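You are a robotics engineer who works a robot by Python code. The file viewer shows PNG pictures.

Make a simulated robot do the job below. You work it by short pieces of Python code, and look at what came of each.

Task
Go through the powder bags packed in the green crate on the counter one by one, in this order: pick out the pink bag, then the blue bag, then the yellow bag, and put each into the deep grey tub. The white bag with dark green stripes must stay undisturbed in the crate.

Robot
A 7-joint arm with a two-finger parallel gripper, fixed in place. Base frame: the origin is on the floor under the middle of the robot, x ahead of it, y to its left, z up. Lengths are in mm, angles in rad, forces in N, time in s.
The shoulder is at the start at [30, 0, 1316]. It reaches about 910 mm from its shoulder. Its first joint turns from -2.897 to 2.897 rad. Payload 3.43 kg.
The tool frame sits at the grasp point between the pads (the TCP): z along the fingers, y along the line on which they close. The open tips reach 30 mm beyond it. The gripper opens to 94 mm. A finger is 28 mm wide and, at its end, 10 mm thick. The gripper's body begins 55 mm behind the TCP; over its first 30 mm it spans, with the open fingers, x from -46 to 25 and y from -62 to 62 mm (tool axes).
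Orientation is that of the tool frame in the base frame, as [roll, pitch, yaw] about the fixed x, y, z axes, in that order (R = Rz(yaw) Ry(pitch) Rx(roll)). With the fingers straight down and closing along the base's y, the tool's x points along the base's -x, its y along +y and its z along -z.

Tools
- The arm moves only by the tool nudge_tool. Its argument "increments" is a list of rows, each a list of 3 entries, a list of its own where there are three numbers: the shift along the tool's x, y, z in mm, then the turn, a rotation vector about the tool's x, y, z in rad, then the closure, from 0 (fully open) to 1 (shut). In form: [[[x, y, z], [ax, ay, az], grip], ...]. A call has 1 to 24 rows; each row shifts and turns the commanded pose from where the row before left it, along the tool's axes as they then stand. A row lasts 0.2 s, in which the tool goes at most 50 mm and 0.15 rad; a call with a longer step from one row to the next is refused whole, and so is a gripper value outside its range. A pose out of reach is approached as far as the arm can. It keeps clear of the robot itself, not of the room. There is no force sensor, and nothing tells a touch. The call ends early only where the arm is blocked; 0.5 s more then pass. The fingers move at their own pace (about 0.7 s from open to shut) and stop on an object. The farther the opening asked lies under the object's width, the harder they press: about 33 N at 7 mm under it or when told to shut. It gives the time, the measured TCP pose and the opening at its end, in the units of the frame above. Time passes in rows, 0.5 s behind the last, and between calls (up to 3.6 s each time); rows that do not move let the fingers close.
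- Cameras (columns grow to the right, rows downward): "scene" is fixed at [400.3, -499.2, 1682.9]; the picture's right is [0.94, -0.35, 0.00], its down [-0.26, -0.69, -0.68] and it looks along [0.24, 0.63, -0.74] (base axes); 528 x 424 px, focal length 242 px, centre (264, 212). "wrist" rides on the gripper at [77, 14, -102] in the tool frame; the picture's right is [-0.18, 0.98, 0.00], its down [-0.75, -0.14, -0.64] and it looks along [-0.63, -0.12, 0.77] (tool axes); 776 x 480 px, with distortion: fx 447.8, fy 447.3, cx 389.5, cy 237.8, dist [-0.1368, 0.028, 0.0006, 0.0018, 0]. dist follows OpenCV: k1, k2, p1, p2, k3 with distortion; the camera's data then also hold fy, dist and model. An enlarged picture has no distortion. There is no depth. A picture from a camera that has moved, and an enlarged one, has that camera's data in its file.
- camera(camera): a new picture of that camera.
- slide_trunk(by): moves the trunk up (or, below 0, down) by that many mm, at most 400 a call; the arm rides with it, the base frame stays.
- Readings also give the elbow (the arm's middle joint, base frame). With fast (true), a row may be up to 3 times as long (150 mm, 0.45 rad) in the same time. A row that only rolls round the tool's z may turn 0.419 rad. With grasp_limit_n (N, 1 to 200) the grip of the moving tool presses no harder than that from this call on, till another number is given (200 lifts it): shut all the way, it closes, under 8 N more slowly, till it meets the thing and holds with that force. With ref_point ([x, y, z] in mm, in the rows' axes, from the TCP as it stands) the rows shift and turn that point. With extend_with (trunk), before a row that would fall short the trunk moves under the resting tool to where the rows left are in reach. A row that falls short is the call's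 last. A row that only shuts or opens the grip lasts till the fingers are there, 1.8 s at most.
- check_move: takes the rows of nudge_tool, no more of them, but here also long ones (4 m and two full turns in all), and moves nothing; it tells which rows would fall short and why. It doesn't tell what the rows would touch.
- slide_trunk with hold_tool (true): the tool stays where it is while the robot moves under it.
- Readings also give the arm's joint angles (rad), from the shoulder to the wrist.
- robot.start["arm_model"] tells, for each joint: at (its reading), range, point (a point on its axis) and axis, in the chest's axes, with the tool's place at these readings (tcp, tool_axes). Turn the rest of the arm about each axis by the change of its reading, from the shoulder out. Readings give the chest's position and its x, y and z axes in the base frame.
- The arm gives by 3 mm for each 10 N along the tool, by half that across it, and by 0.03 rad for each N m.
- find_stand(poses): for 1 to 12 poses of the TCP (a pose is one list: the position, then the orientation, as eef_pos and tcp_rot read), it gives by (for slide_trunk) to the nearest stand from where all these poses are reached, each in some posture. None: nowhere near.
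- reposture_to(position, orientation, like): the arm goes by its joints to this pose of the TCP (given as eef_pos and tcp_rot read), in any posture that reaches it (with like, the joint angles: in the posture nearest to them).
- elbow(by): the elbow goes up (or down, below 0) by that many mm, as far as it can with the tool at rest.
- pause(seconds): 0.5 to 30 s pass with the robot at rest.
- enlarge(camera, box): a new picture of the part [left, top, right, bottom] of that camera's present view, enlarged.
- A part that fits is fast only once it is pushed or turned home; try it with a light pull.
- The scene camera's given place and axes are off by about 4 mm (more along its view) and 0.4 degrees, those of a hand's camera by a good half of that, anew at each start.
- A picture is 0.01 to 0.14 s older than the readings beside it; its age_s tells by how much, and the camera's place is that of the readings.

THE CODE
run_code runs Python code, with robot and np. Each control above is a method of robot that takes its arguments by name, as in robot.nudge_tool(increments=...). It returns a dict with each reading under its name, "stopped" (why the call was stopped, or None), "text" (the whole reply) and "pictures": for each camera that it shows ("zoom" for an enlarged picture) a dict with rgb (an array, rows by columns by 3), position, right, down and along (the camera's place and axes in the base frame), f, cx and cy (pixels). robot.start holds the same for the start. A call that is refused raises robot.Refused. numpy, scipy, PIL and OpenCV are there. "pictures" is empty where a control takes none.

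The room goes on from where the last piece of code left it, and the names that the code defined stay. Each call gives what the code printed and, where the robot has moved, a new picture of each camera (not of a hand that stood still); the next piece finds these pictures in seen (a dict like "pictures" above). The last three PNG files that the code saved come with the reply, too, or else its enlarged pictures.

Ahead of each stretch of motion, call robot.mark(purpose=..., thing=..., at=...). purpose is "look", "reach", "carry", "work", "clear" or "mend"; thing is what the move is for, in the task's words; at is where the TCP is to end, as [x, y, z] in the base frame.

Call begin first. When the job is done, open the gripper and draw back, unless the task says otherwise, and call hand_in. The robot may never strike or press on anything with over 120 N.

Request:
begin()

```text
The code runs in /workdir/runs/start0.
clock: 0.0
eef_pos: [384.7, 222.2, 1344.1]
tcp_rot: [-3.141, 0.0, -3.141]
finger_gap: 93.9
joint angles: [-0.405, 0.18, 0.176, 1.859, -0.035, 1.107, 0.593]
elbow: [122.6, 47.7, 1666.2]
trunk travel left (down, up): [-325.0, 265.0]
chest position: [-0.6, 0.4, 1315.8]
chest axes: [[1.0, -0.0002, -0.0002], [0.0002, 1.0, -0.0001], [0.0002, 0.0001, 1.0]]
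at 0 s; pictures: scene, wrist
```

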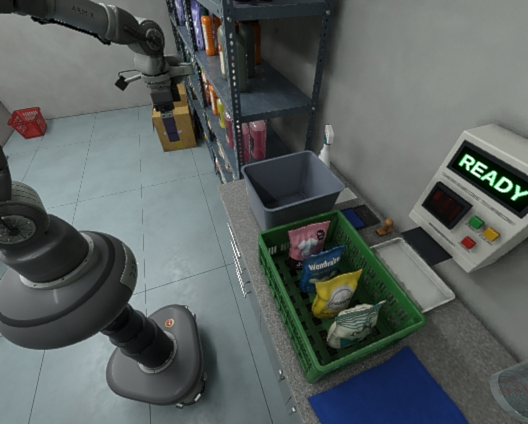

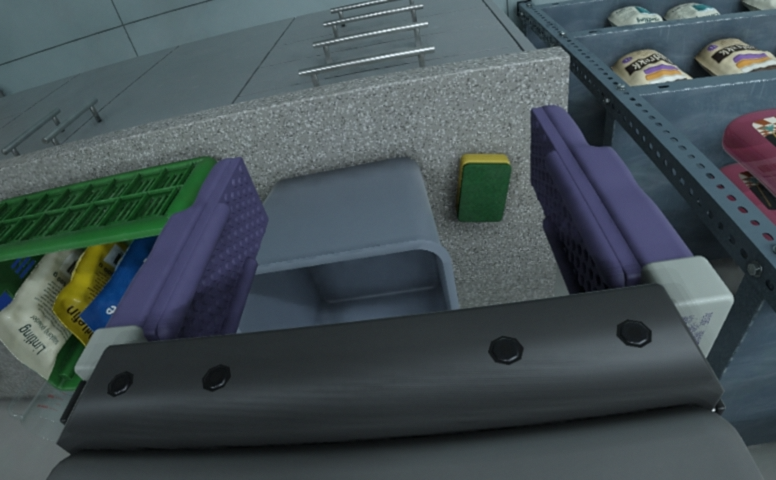

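```python
import json
s=robot.start
print({k:(v if k!='pictures' else None) for k,v in s.items() if k not in('text',)})
for k,v in s['pictures'].items():
    print(k,{a:b for a,b in v.items() if a!='rgb'})
from PIL import Image
r=robot.enlarge(camera='scene',box=[230,190,440,390]); z1=r['pictures']['zoom']; print({a:b for a,b in z1.items() if a!='rgb'}, z1['rgb'].shape)
Image.fromarray(z1['rgb']).save('z1.png')
r=robot.enlarge(camera='scene',box=[215,115,375,255]); z2=r['pictures']['zoom'];Image.fromarray(z2['rgb']).save('z2.png')
r=robot.enlarge(camera='scene',box=[275,210,395,360]); z3=r['pictures']['zoom'];Image.fromarray(z3['rgb']).save('z3.png')
print({a:b for a,b in z2.items() if a!='rgb'}, z2['rgb'].shape)
print({a:b for a,b in z3.items() if a!='rgb'}, z3['rgb'].shape)
```

```text
{'stopped': None, 'clock': 0.0, 'eef_pos': [384.7, 222.2, 1344.1], 'tcp_rot': [-3.141, 0.0, -3.141], 'finger_gap': 93.9, 'joint angles': [-0.405, 0.18, 0.176, 1.859, -0.035, 1.107, 0.593], 'elbow': [122.6, 47.7, 1666.2], 'trunk travel left (down, up)': [-325.0, 265.0], 'chest position': [-0.6, 0.4, 1315.8], 'chest axes': [[1.0, -0.0002, -0.0002], [0.0002, 1.0, -0.0001], [0.0002, 0.0001, 1.0]], 'pictures': None, 'arm_model': {'at': [-0.40422, 0.18012, 0.17628, 1.8586, -0.03508, 1.10584, 0.59359], 'range': [[-2.86234, 2.86234], [-1.46608, 2.05949], [-2.56563, 2.56563], [0.03491, 2.56563], [-2.86234, 2.86234], [-2.00713, 2.00713], [-3.00197, 3.00197]], 'point': [[29.8, -0.1, -165.4], [29.8, -0.1, 0.2], [47.8, 7.6, 107.7], [120.5, 45.9, 351.8], [214.9, 107.9, 337.1], [384.2, 222.1, 234.7], [384.2, 222.1, 164.7]], 'axis': [[0.0002, 0.0001, -1.0], [-0.3933, 0.9194, 0.0], [0.1645, 0.0704, 0.9839], [-0.5458, 0.8373, 0.0314], [0.7411, 0.4999, -0.4482], [-0.5592, 0.829, 0.0], [0.0002, 0.0001, -1.0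]], 'slides': [False, False, False, False, False, False, False], 'tcp': [384.2, 222.1, 29.7], 'tool_axes': [[-1.0, 0.0001, -0.0002], [0.0001, 1.0, 0.0001], [0.0002, 0.0001, -1.0]]}}
scene {'position': array([ 400.3, -499.2, 1682.9]), 'right': array([ 0.9364, -0.351 ,  0.    ]), 'down': array([-0.2587, -0.6901, -0.6759]), 'along': array([ 0.2372,  0.6329, -0.737 ]), 'f': 242.3, 'cx': 264.0, 'cy': 212.0, 'age_s': 0.056}
wrist {'position': array([ 308.5,  236.8, 1445.3]), 'right': array([ 1.839e-01,  9.829e-01, -6.000e-04]), 'down': array([ 0.7538, -0.1407,  0.6419]), 'along': array([ 0.6309, -0.1186, -0.7668]), 'f': 447.8, 'cx': 389.5, 'cy': 237.8, 'fy': 447.3, 'dist': array([-0.1368,  0.028 ,  0.0006,  0.0018,  0.    ]), 'model': 'radial', 'age_s': 0.048}
{'position': array([ 400.3, -499.2, 1682.9]), 'right': array([ 0.9364, -0.351 ,  0.    ]), 'down': array([-0.2587, -0.6901, -0.6759]), 'along': array([ 0.2372,  0.6329, -0.737 ]), 'f': 513.6, 'cx': 113.5, 'cy': 46.6, 'age_s': 0.056} (424, 528, 3)
{'position': array([ 400.3, -499.2, 1682.9]), 'right': array([ 0.9364, -0.351 ,  0.    ]), 'down': array([-0.2587, -0.6901, -0.6759]), 'along': array([ 0.2372,  0.6329, -0.737 ]), 'f': 733.7, 'cx': 170.1, 'cy': 293.8, 'age_s': 0.056} (424, 528, 3)
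{'position': array([ 400.3, -499.2, 1682.9]), 'right': array([ 0.9364, -0.351 ,  0.    ]), 'down': array([-0.2587, -0.6901, -0.6759]), 'along': array([ 0.2372,  0.6329, -0.737 ]), 'f': 684.8, 'cx': 63.3, 'cy': 5.7, 'age_s': 0.056} (424, 528, 3)
at 0 s; pictures: z1.png, z2.png, z3.png
```

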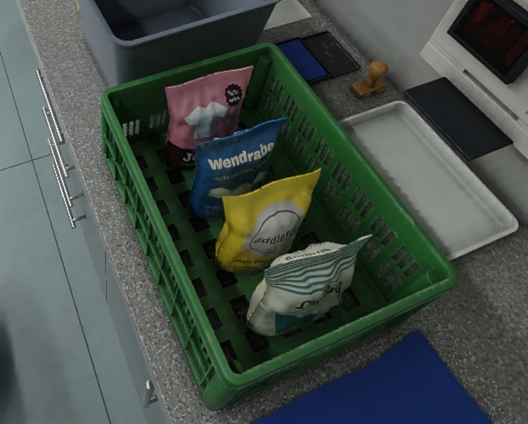

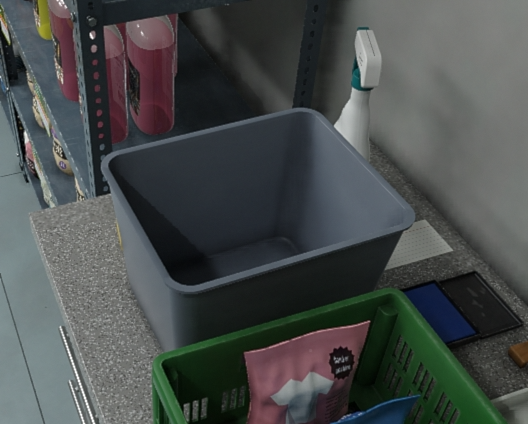

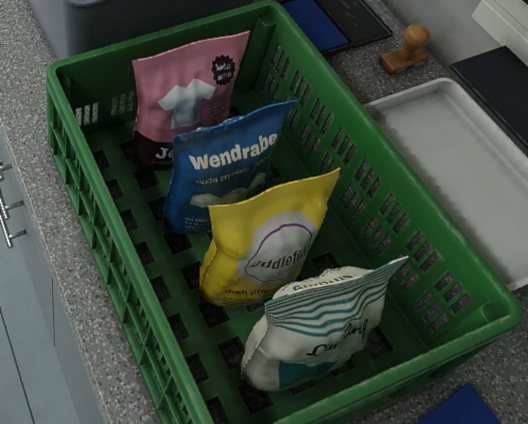

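```python
import cv2
def up(z,name,k=2):
    im=Image.fromarray(z['rgb']); im=im.resize((im.width*k,im.height*k),Image.LANCZOS); im.save(name)
def meta(z): return {a:b for a,b in z.items() if a!='rgb'}
w0=robot.start['pictures']['wrist']; s0=robot.start['pictures']['scene']
r=robot.enlarge(camera='wrist',box=[0,130,280,420]); w1=r['pictures']['zoom']; up(w1,'w1.png'); print(meta(w1),w1['rgb'].shape)
r=robot.enlarge(camera='wrist',box=[220,30,600,340]); w2=r['pictures']['zoom']; up(w2,'w2.png'); print(meta(w2),w2['rgb'].shape)
up(z1,'z1.png')
```

```text
{'position': array([ 308.5,  236.8, 1445.3]), 'right': array([ 1.839e-01,  9.829e-01, -6.000e-04]), 'down': array([ 0.7538, -0.1407,  0.6419]), 'along': array([ 0.6309, -0.1186, -0.7668]), 'f': 650.1, 'cx': 661.4, 'cy': 177.7, 'age_s': 0.048} (481, 776, 3)
{'position': array([ 308.5,  236.8, 1445.3]), 'right': array([ 1.839e-01,  9.829e-01, -6.000e-04]), 'down': array([ 0.7538, -0.1407,  0.6419]), 'along': array([ 0.6309, -0.1186, -0.7668]), 'f': 658.0, 'cx': 355.4, 'cy': 325.1, 'age_s': 0.048} (481, 776, 3)
at 0 s; pictures: w1.png, w2.png, z1.png
```

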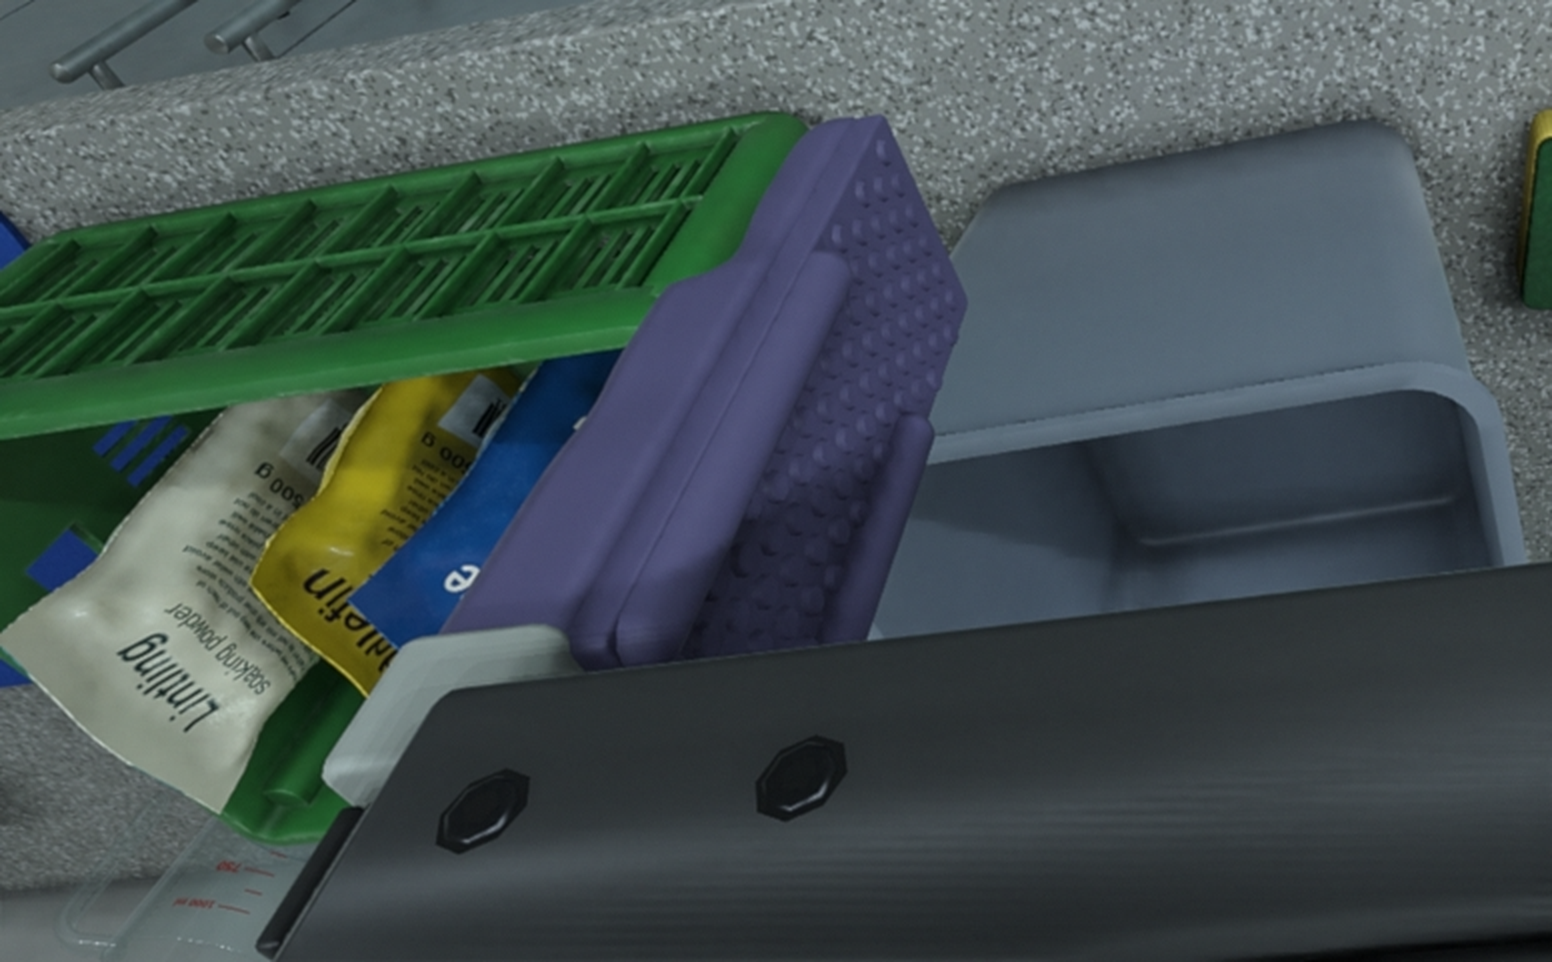

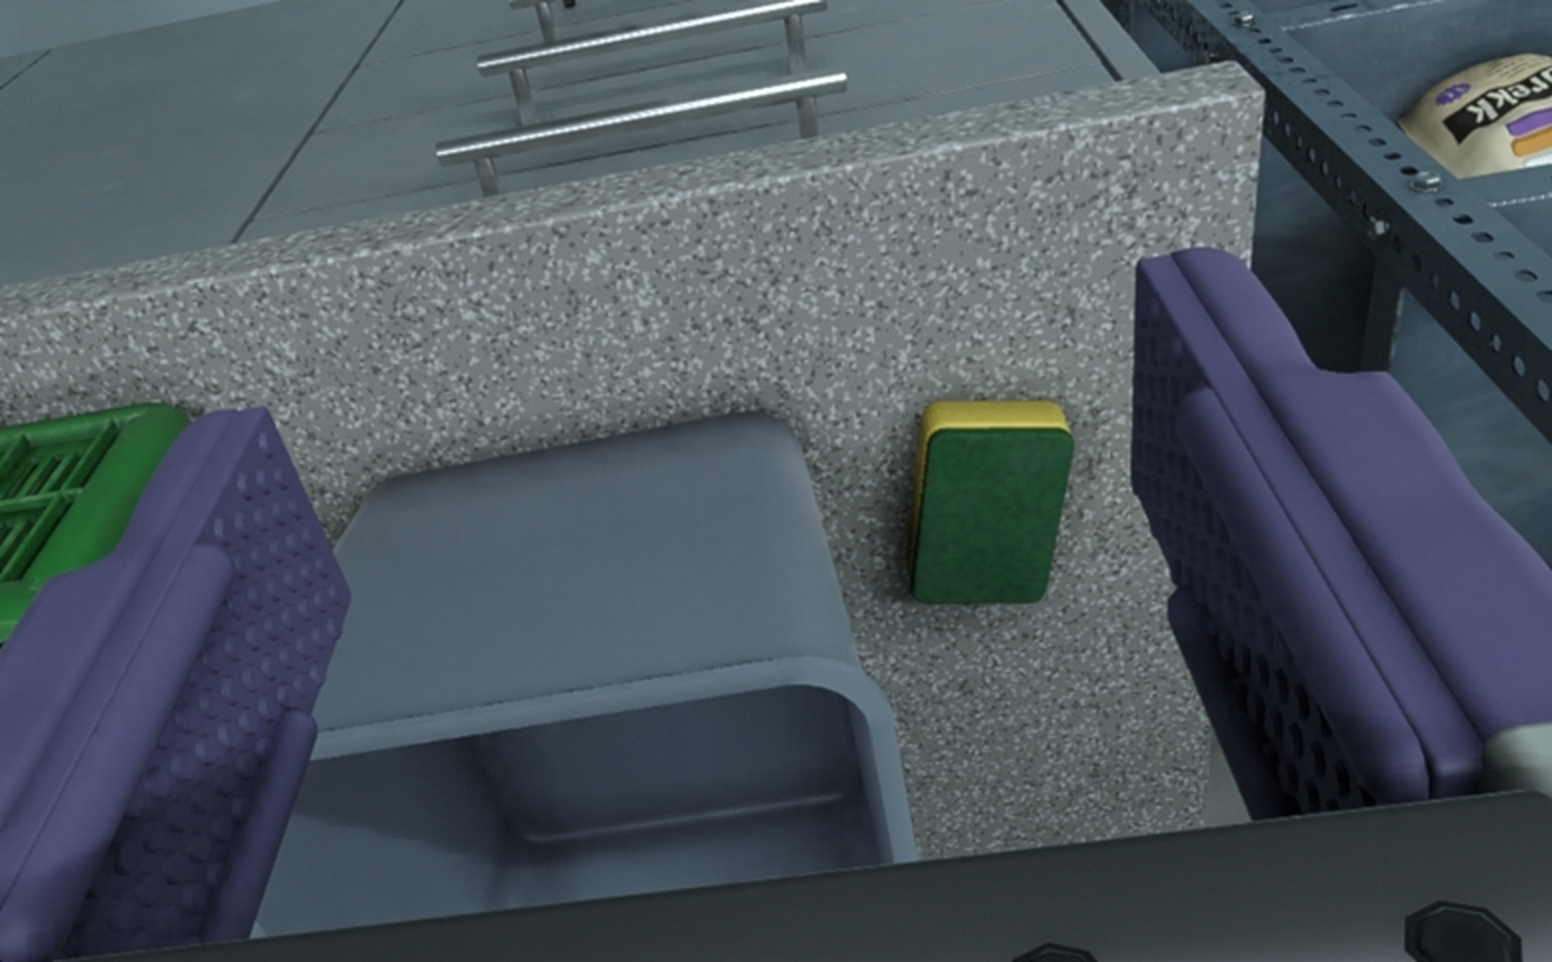

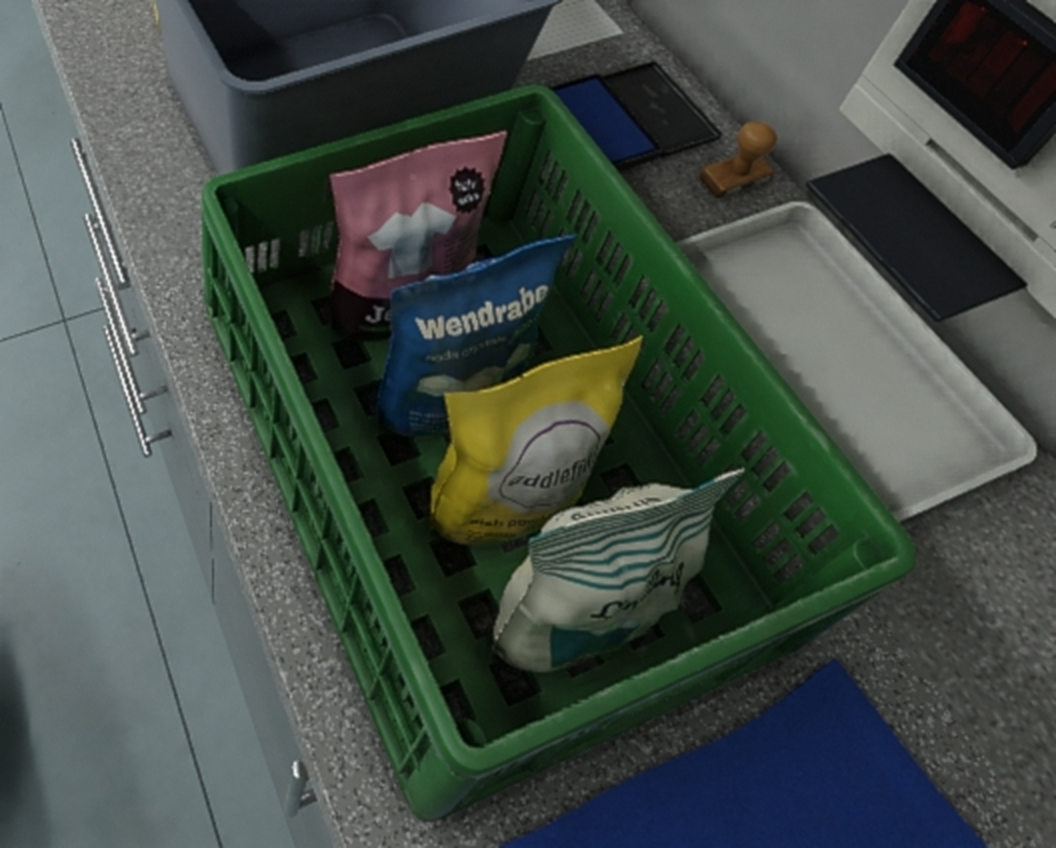

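```python
def ray(c,u,v,k=1):
    u=(u+0.5)/k-0.5; v=(v+0.5)/k-0.5
    if 'dist' in c and c.get('dist') is not None:
        K=np.array([[c['f'],0,c['cx']],[0,c['fy'],c['cy']],[0,0,1]])
        p=cv2.undistortPoints(np.array([[[u,v]]],float),K,np.array(c['dist']))[0,0]
    else: p=[(u-c['cx'])/c['f'],(v-c['cy'])/c['f']]
    d=c['right']*p[0]+c['down']*p[1]+c['along']
    return np.array(c['position'],float),d/np.linalg.norm(d)
def tri(*rs):
    A=np.zeros((3,3));b=np.zeros(3)
    for o,d in rs:
        M=np.eye(3)-np.outer(d,d);A+=M;b+=M@o
    p=np.linalg.solve(A,b)
    return p.round(1),[round(float(np.linalg.norm(np.cross(p-o,d))),1) for o,d in rs]
def onz(r,z):
    o,d=r; return (o+d*(z-o[2])/d[2]).round(1)
def proj(c,p):
    q=np.array(p,float)-c['position']; x,y,z=q@c['right'],q@c['down'],q@c['along']
    if 'dist' in c and c.get('dist') is not None:
        K=np.array([[c['f'],0,c['cx']],[0,c['fy'],c['cy']],[0,0,1]])
        return cv2.projectPoints(np.array([[x,y,z]]),np.zeros(3),np.zeros(3),K,np.array(c['dist']))[0][0,0]
    return np.array([c['cx']+c['f']*x/z,c['cy']+c['f']*y/z])
print('counter',tri(ray(z2,30,214),ray(w2,1263,92,2)))
print('white n',tri(ray(z1,532,541,2),ray(w1,0,637,2)))
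print('white f',tri(ray(z1,744,471,2),ray(w1,220,812,2)))
print('yellow n',tri(ray(z1,446,394,2),ray(w1,251,583,2)))
print('blue n',tri(ray(z1,394,290,2),ray(w1,350,602,2)))
print('tub rim',tri(ray(z2,103,160),ray(w2,870,680,2)))
r=robot.enlarge(camera='scene',box=[280,212,350,275]); z4=r['pictures']['zoom']; up(z4,'z4.png')
r=robot.enlarge(camera='scene',box=[295,240,375,320]); z5=r['pictures']['zoom']; up(z5,'z5.png')
up(z2,'z2.png')
```

```text
counter (array([507.3, 420.5, 898.7]), [5.1, 5.1])
white n (array([ 626.3, -371.7, 1112.2]), [3.4, 3.4])
white f (array([ 760.1, -380. , 1110.8]), [3.5, 3.5])
yellow n (array([ 631.3, -273.2, 1094.5]), [3.8, 3.8])
blue n (array([ 625.5, -207.9, 1118.7]), [3.9, 3.9])
tub rim (array([ 588.8,  233.3, 1120.5]), [6.9, 6.9])
at 0 s; pictures: z4.png, z5.png, z2.png
```

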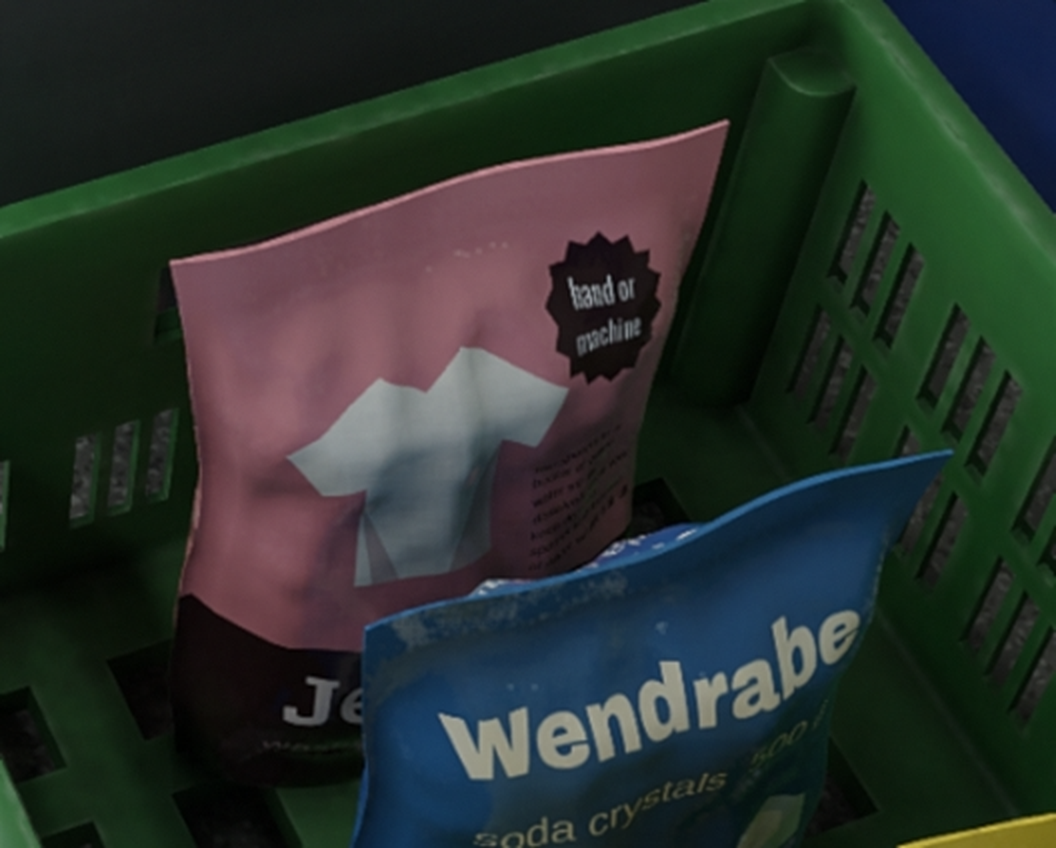

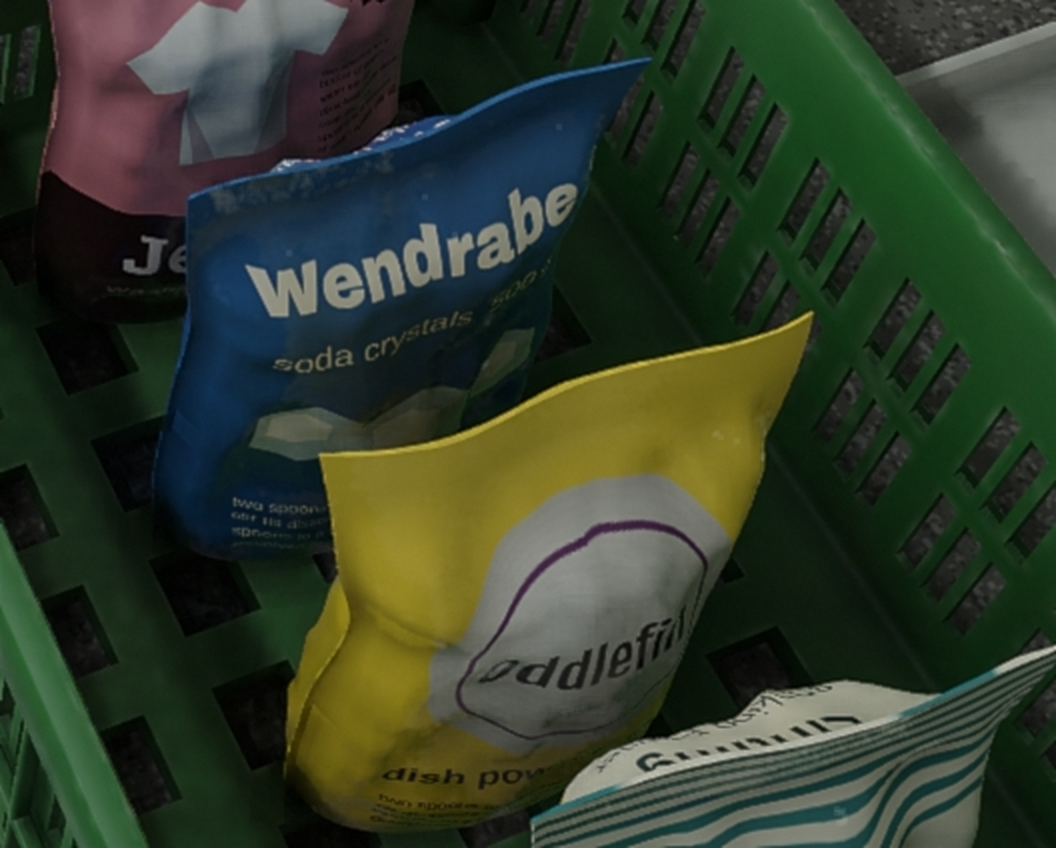

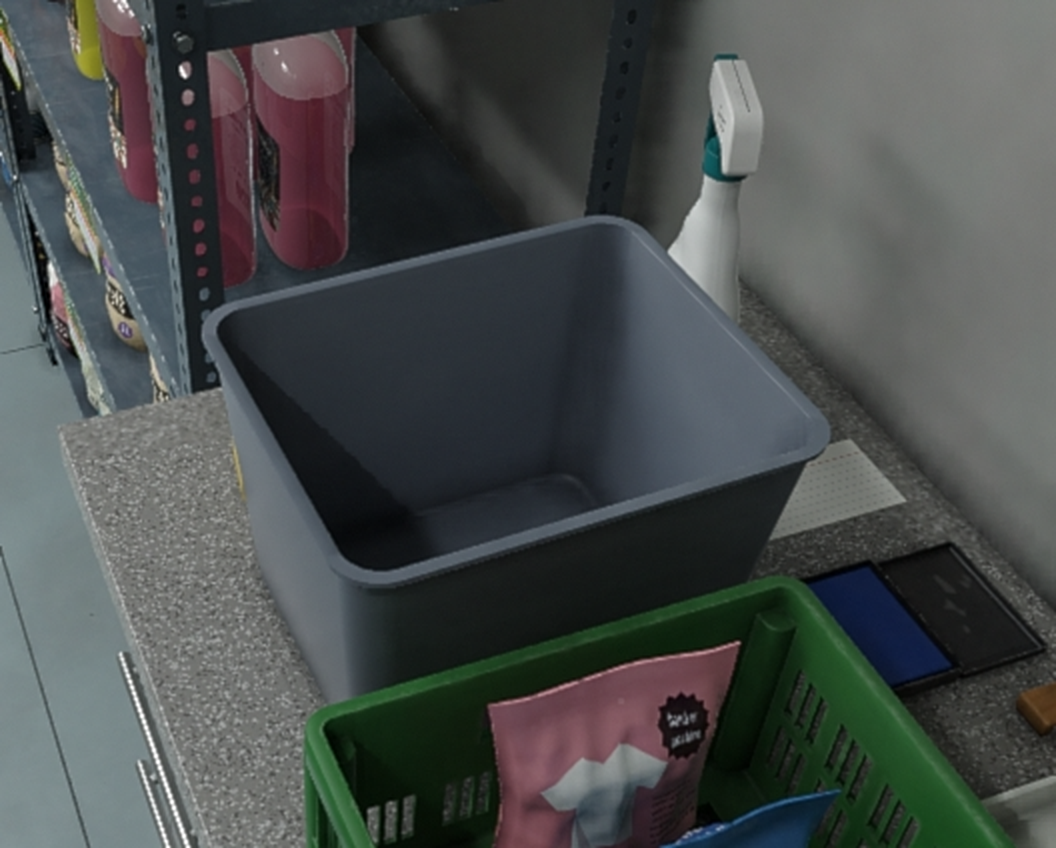

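```python
for z in (1090,1105,1120):
    print('z',z)
    print(' tub rim',[onz(ray(z2,*p,2),z) for p in [(205,318),(615,213),(832,440),(365,590)]])
    print(' pink',[onz(ray(z4,*p,2),z) for p in [(171,262),(450,182),(728,122)]])
    print(' blue',[onz(ray(z5,*p,2),z) for p in [(189,195),(440,125),(651,58)]])
    print(' yellow',[onz(ray(z5,*p,2),z) for p in [(321,455),(560,385),(812,313)]])
print('crate bottom corners', onz(ray(z1,425,818,2),900), onz(ray(z1,208,305,2),900), onz(ray(w1,795,113,2),900), onz(ray(w1,45,238,2),900))
for z in (1020,1040,1060):
    print('crate rim',z,[onz(ray(z1,*p,2),z) for p in [(205,183),(545,85),(916,560),(465,775)]])
print('tub bottom',onz(ray(w2,775,412,2),900),onz(ray(w2,375,482,2),900))
print('bag bottoms', onz(ray(z4,180,750,2),910),onz(ray(z4,270,785,2),910),onz(ray(z5,160,520,2),910),onz(ray(z5,240,558,2),910),onz(ray(z5,290,790,2),910),onz(ray(z5,390,830,2),910),onz(ray(z1,540,670,2),910))
```

```text
z 1090
 tub rim [array([ 592.2,  267.7, 1090. ]), array([ 903. ,  282.3, 1090. ]), array([ 911.7,   19.5, 1090. ]), array([ 603.1,    4. , 1090. ])]
 pink [array([ 633.3,  -92.9, 1090. ]), array([ 704.4,  -94.3, 1090. ]), array([ 775.2, -101. , 1090. ])]
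 blue [array([ 631.9, -195. , 1090. ]), array([ 705.8, -199.3, 1090. ]), array([ 772.1, -200.6, 1090. ])]
 yellow [array([ 628.8, -273.1, 1090. ]), array([ 694.4, -277.5, 1090. ]), array([ 766.1, -282.8, 1090. ])]
z 1105
 tub rim [array([ 587.3,  248.3, 1105. ]), array([ 890.3,  262.5, 1105. ]), array([ 898.7,    6.3, 1105. ]), array([ 598. ,   -8.8, 1105. ])]
 pink [array([ 627.4, -103.2, 1105. ]), array([ 696.7, -104.5, 1105. ]), array([ 765.7, -111.1, 1105. ])]
 blue [array([ 626. , -202.7, 1105. ]), array([ 698.1, -206.9, 1105. ]), array([ 762.7, -208.2, 1105. ])]
 yellow [array([ 623. , -278.8, 1105. ]), array([ 686.9, -283.1, 1105. ]), array([ 756.8, -288.3, 1105. ])]
z 1120
 tub rim [array([ 582.4,  228.9, 1120. ]), array([ 877.5,  242.7, 1120. ]), array([ 885.8,   -6.8, 1120. ]), array([ 592.8,  -21.5, 1120. ])]
 pink [array([ 621.5, -113.5, 1120. ]), array([ 689.1, -114.7, 1120. ]), array([ 756.2, -121.2, 1120. ])]
 blue [array([ 620.1, -210.4, 1120. ]), array([ 690.4, -214.5, 1120. ]), array([ 753.3, -215.7, 1120. ])]
 yellow [array([ 617.3, -284.5, 1120. ]), array([ 679.5, -288.7, 1120. ]), array([ 747.6, -293.7, 1120. ])]
crate bottom corners [ 551.8 -448.4  900. ] [548.8 -54.5 900. ] [564.  -65.7 900. ] [ 561.  -472.4  900. ]
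crate rim 1020 [array([ 562.1,  -15.5, 1020. ]), array([ 879.7,  -18.5, 1020. ]), array([ 875. , -445.6, 1020. ]), array([ 558.1, -446.6, 1020. ])]
crate rim 1040 [array([ 557.2,  -30.1, 1040. ]), array([ 865.2,  -33. , 1040. ]), array([ 860.6, -447.2, 1040. ]), array([ 553.3, -448.2, 1040. ])]
crate rim 1060 [array([ 552.3,  -44.7, 1060. ]), array([ 850.8,  -47.5, 1060. ]), array([ 846.3, -448.9, 1060. ]), array([ 548.6, -449.8, 1060. ])]
tub bottom [619.1 208.7 900. ] [621.5  10.9 900. ]
bag bottoms [ 638.3 -119.9  910. ] [ 656.2 -137.6  910. ] [ 639.9 -206.   910. ] [ 657.7 -226.1  910. ] [ 638.5 -294.7  910. ] [ 660.3 -315.   910. ] [ 661.3 -403.   910. ]
at 0 s; pictures: none, as the robot has not moved
```

```python
from scipy.spatial.transform import Rotation as Rot, Slerp
def Rm(rpy): return Rot.from_euler('xyz',rpy).as_matrix()
R0=np.diag([-1.,1,-1])
def Ryaw(deg): return Rot.from_euler('z',deg,degrees=True).as_matrix()@R0
st={'p':np.array(robot.start['eef_pos'],float),'R':Rm(robot.start['tcp_rot']),'g':0.0}
def G(gap): return float(np.clip(1-gap/94.,0,1))
def path_pts(wps,rad=40):
    # polyline with rounded corners
    wps=[np.array(w,float) for w in wps]; out=[wps[0]]
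    for i in range(1,len(wps)-1):
        a,b,c=wps[i-1],wps[i],wps[i+1]
        r=rad[i-1] if hasattr(rad,'__len__') else rad
        la,lc=np.linalg.norm(a-b),np.linalg.norm(c-b)
        ra=min(r,la*(1 if i==1 else .5)); rc=min(r,lc*(1 if i==len(wps)-2 else .5))
        p0=b+(a-b)/la*ra; p2=b+(c-b)/lc*rc
        for t in np.linspace(0,1,20): out.append((1-t)**2*p0+2*t*(1-t)*b+t*t*p2)
    out.append(wps[-1]); return np.array(out)
def plan(wps,R1=None,g1=None,vmax=42,acc=14,rad=40,rs=(0,1),gs=(0,1),dec=None):
    P=path_pts([st['p']]+list(wps),rad); S=np.r_[0,np.cumsum(np.linalg.norm(np.diff(P,axis=0),axis=1))]; L=S[-1]
    R1=st['R'] if R1 is None else R1; g1=st['g'] if g1 is None else g1; dec=dec or acc
    rv=Rot.from_matrix(st['R'].T@R1).as_rotvec()
    n=1
    while True:
        v=np.array([min(vmax,acc*(i+.7),dec*(n-i-.3)) for i in range(n)])
        if v.sum()>=L:
            s=np.cumsum(v)/v.sum()
            fr=np.clip((s-rs[0])/(rs[1]-rs[0]),0,1)
            if np.max(np.diff(np.r_[0,fr]))*np.linalg.norm(rv)<=0.145: break
        n+=1
    fg=np.clip((s-gs[0])/(gs[1]-gs[0]),0,1)
    rows=[];p=st['p'].copy();R=st['R'].copy();poses=[]
    for i in range(n):
        q=np.array([np.interp(s[i]*L,S,P[:,k]) for k in range(3)]); Rn=st['R']@Rot.from_rotvec(rv*fr[i]).as_matrix()
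        rows.append([(R.T@(q-p)).round(3).tolist(),Rot.from_matrix(R.T@Rn).as_rotvec().round(5).tolist(),round(st['g']+(g1-st['g'])*fg[i],4)])
        p,R=q,Rn; poses.append(q)
    return dict(rows=rows,p=p,R=R,g=g1,poses=np.array(poses))
def show(r):
    print({k:r[k] for k in r if k not in('text','pictures','chest axes')})
def go(pl,extra=[],**kw):
    rows=pl['rows']+extra
    r=robot.nudge_tool(increments=rows,**kw)
    st.update(p=pl['p'].copy(),R=pl['R'].copy(),g=rows[-1][2]); show(r)
    print('err',(np.array(r['eef_pos'])-st['p']).round(1),Rot.from_matrix(Rm(r['tcp_rot'])@st['R'].T).as_rotvec().round(3))
    return r
d=[-3.1416,0,-3.1416]
print(robot.find_stand(poses=[[692,-110,1070]+d,[692,-290,1070]+d,[692,-290,1320]+d,[740,170,1320]+d,[740,170,1070]+d])['text'])
pl=plan([(615,-105,1235)],R0)
print(len(pl['rows'])); print(robot.check_move(increments=pl['rows']+[[[-77,0,0],[0,0,0],0],[[0,0,165],[0,0,0],0],[[0,0,-250],[0,0,0],0],[[-45,275,0],[0,0,0],0],[[0,0,250],[0,0,0],0]])['text'])
```

```text
by: None
13
would fall short: row 17, 18 (row 17: the arm is stretched; short by 209.0 mm and 0.0 rad; no clear posture reaches the last pose from here; it does with the tool turned by [0.367, -0.367, 0.0] rad about the base axes; with extend_with the robot looks for a place from which the rows are in reach)
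at 0 s; pictures: scene, wrist
```

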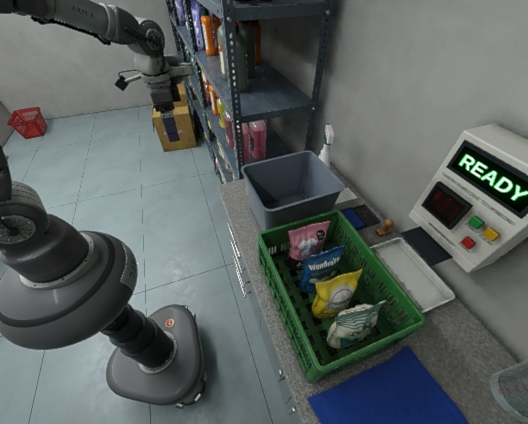

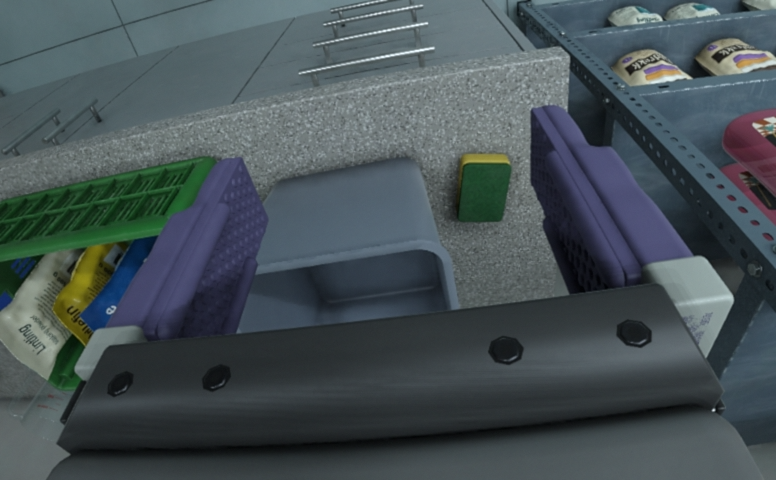

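```python
r=robot.enlarge(camera='scene',box=[105,15,215,125]); zh=r['pictures']['zoom']; 
im=Image.fromarray(zh['rgb']).resize((1056,848),Image.LANCZOS)
a=np.array(im).astype(float); a=(255*(a/255)**0.65).astype(np.uint8).copy()
p0=np.array(robot.start['eef_pos'])
for t,c in [((0,0,0),(255,0,0)),((77,14,-102),(255,255,0)),((0,0,-55),(0,255,0)),((0,0,-135),(0,255,0)),((0,0,-205),(0,255,0)),((-46,-62,-55),(0,255,255)),((25,-62,-55),(0,255,255)),((-46,-62,-85),(0,255,255)),((25,-62,-85),(0,255,255))]:
    q=proj(zh,p0+R0@np.array(t))*2; cv2.circle(a,(int(q[0]),int(q[1])),4,c,-1)
Image.fromarray(a).save('hand.png'); print(meta(zh))
```

```text
{'position': array([ 400.3, -499.2, 1682.9]), 'right': array([ 0.9364, -0.351 ,  0.    ]), 'down': array([-0.2587, -0.6901, -0.6759]), 'along': array([ 0.2372,  0.6329, -0.737 ]), 'f': 933.8, 'cx': 664.9, 'cy': 759.3, 'age_s': 0.056}
at 0 s; pictures: hand.png
```

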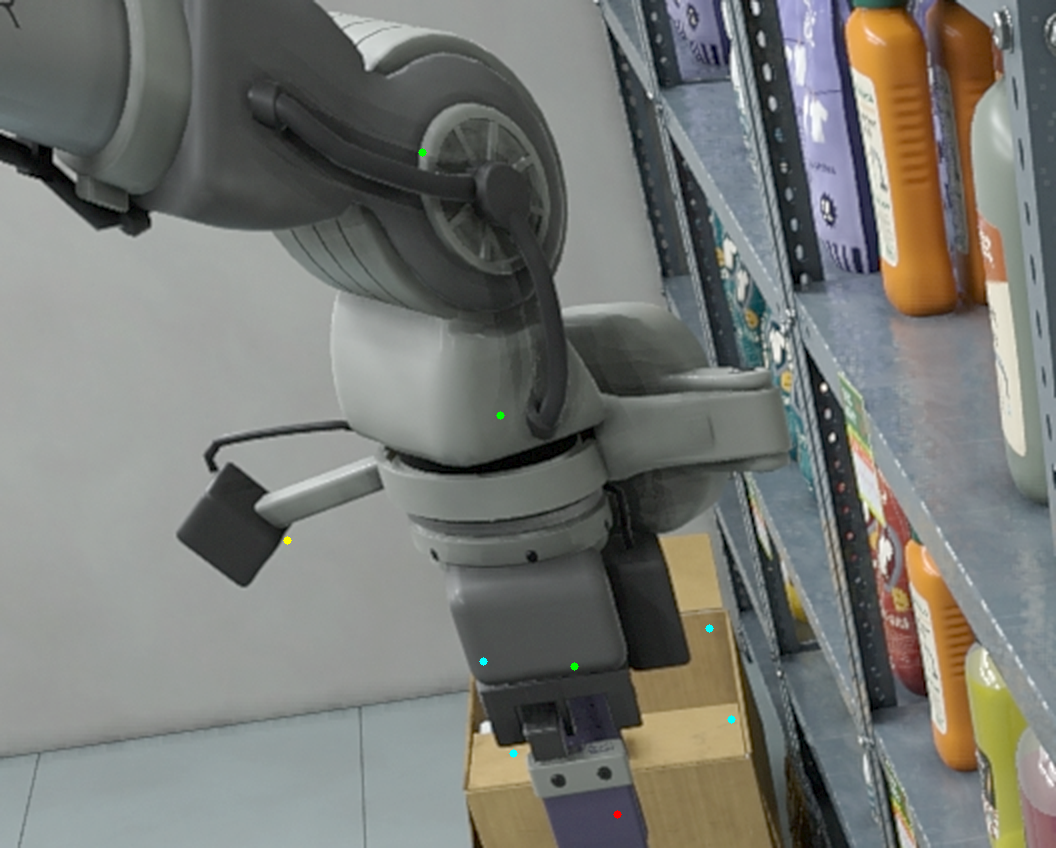

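```python
def RT(tilt,yaw=0): return Rot.from_euler('z',yaw,degrees=True).as_matrix()@Rot.from_euler('y',-tilt,degrees=True).as_matrix()@R0
print(RT(15)[:,2])
def longrows(poses):
    p,R=st['p'].copy(),st['R'].copy(); rows=[]
    for q,Rn in poses:
        q=np.array(q,float); rows.append([(R.T@(q-p)).tolist(),Rot.from_matrix(R.T@Rn).as_rotvec().tolist(),st['g']]); p,R=q,Rn
    return rows
for th in (12,15,18):
    R=RT(th)
    seq=[((590,-105,1225),RT(8)),((692,-110,1160),R),((692,-110,1080),R),((692,-100,1320),R),((715,165,1320),R),((715,165,1075),R),((700,165,1200),R),((686,-285,1200),R),((686,-285,1070),R),((686,-270,1250),R),((690,-100,1320),R)]
    print(th,robot.check_move(increments=longrows(seq))['text'])
    print(robot.find_stand(poses=[list(map(float,q))+Rot.from_matrix(Rn).as_euler('xyz').tolist() for q,Rn in seq])['text'])
```

```text
[ 0.25881905  0.         -0.96592583]
12 every row is in reach
by: None
15 every row is in reach
by: None
18 every row is in reach
by: None
at 0 s; pictures: scene, wrist
```

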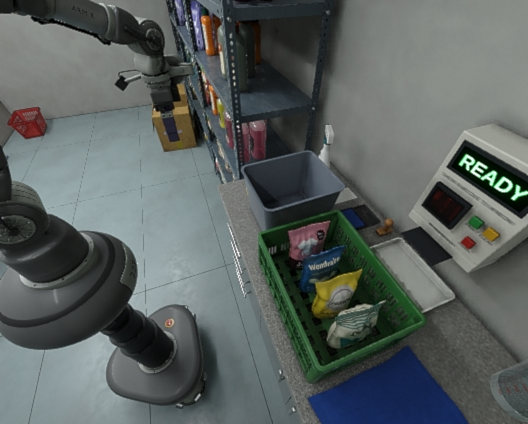

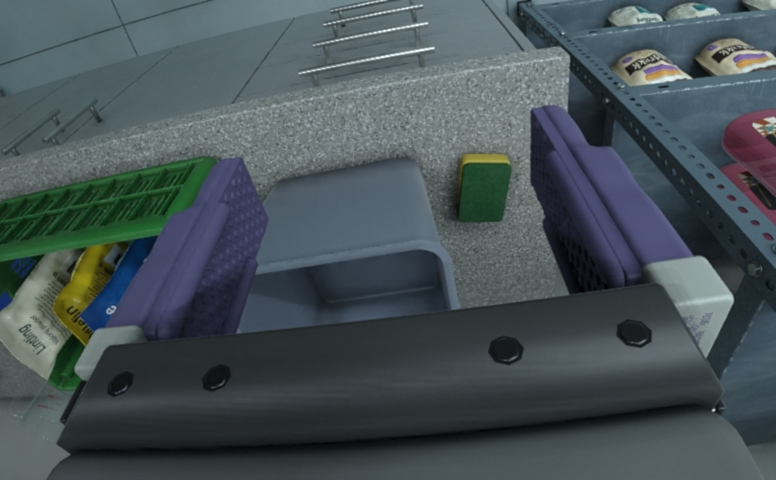

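```python
robot.mark(purpose='reach',thing='pink bag',at=[692,-110,1080])
pl=plan([(615,-108,1215)],RT(8))
r=go(pl)
```

```text
{'stopped': None, 'clock': 3.1, 'eef_pos': [614.1, -109.6, 1215.5], 'tcp_rot': [-3.14, 0.133, -3.137], 'finger_gap': 93.9, 'joint angles': [0.199, 0.705, 0.01, 1.436, 0.023, 0.869, -0.208], 'elbow': [290.6, -52.9, 1568.7], "joints allow a turn about the tool's z of": [3.84, -3.491], 'trunk travel left (down, up)': [-325.0, 265.0], 'chest position': [-0.3, 0.1, 1315.8]}
err [-0.9 -1.6  0.5] [-0.002  0.007  0.004]
at 3 s; pictures: scene, wrist
```

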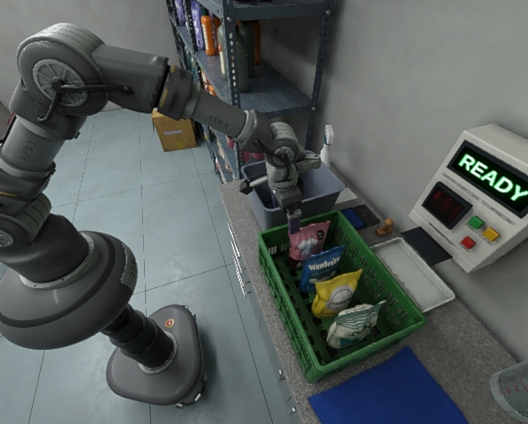

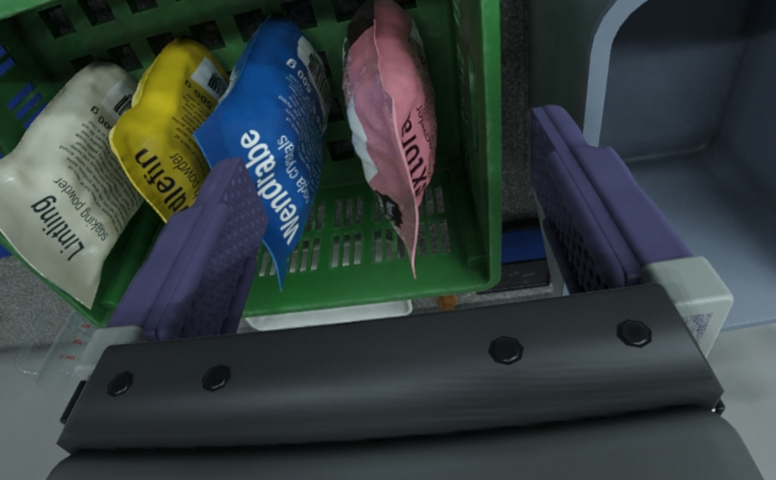

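```python
wA=seen['wrist']; print(meta(wA))
r=robot.enlarge(camera='wrist',box=[180,0,520,300]); w3=r['pictures']['zoom']; up(w3,'w3.png'); print(meta(w3))
r=robot.enlarge(camera='wrist',box=[0,20,320,330]); w4=r['pictures']['zoom']; up(w4,'w4.png')
r=robot.enlarge(camera='wrist',box=[450,0,776,340]); w5=r['pictures']['zoom']; up(w5,'w5.png')
```

```text
{'position': array([ 525.4,  -95. , 1305.5]), 'right': array([0.179 , 0.9836, 0.0235]), 'down': array([ 0.663 , -0.1383,  0.7358]), 'along': array([ 0.727 , -0.1161, -0.6768]), 'f': 447.8, 'cx': 389.5, 'cy': 237.8, 'fy': 447.3, 'dist': array([-0.1368,  0.028 ,  0.0006,  0.0018,  0.    ]), 'model': 'radial', 'age_s': 0.051}
{'position': array([ 525.4,  -95. , 1305.5]), 'right': array([0.179 , 0.9836, 0.0235]), 'down': array([ 0.663 , -0.1383,  0.7358]), 'along': array([ 0.727 , -0.1161, -0.6768]), 'f': 669.9, 'cx': 454.8, 'cy': 384.4, 'age_s': 0.051}
at 3 s; pictures: w3.png, w4.png, w5.png
```

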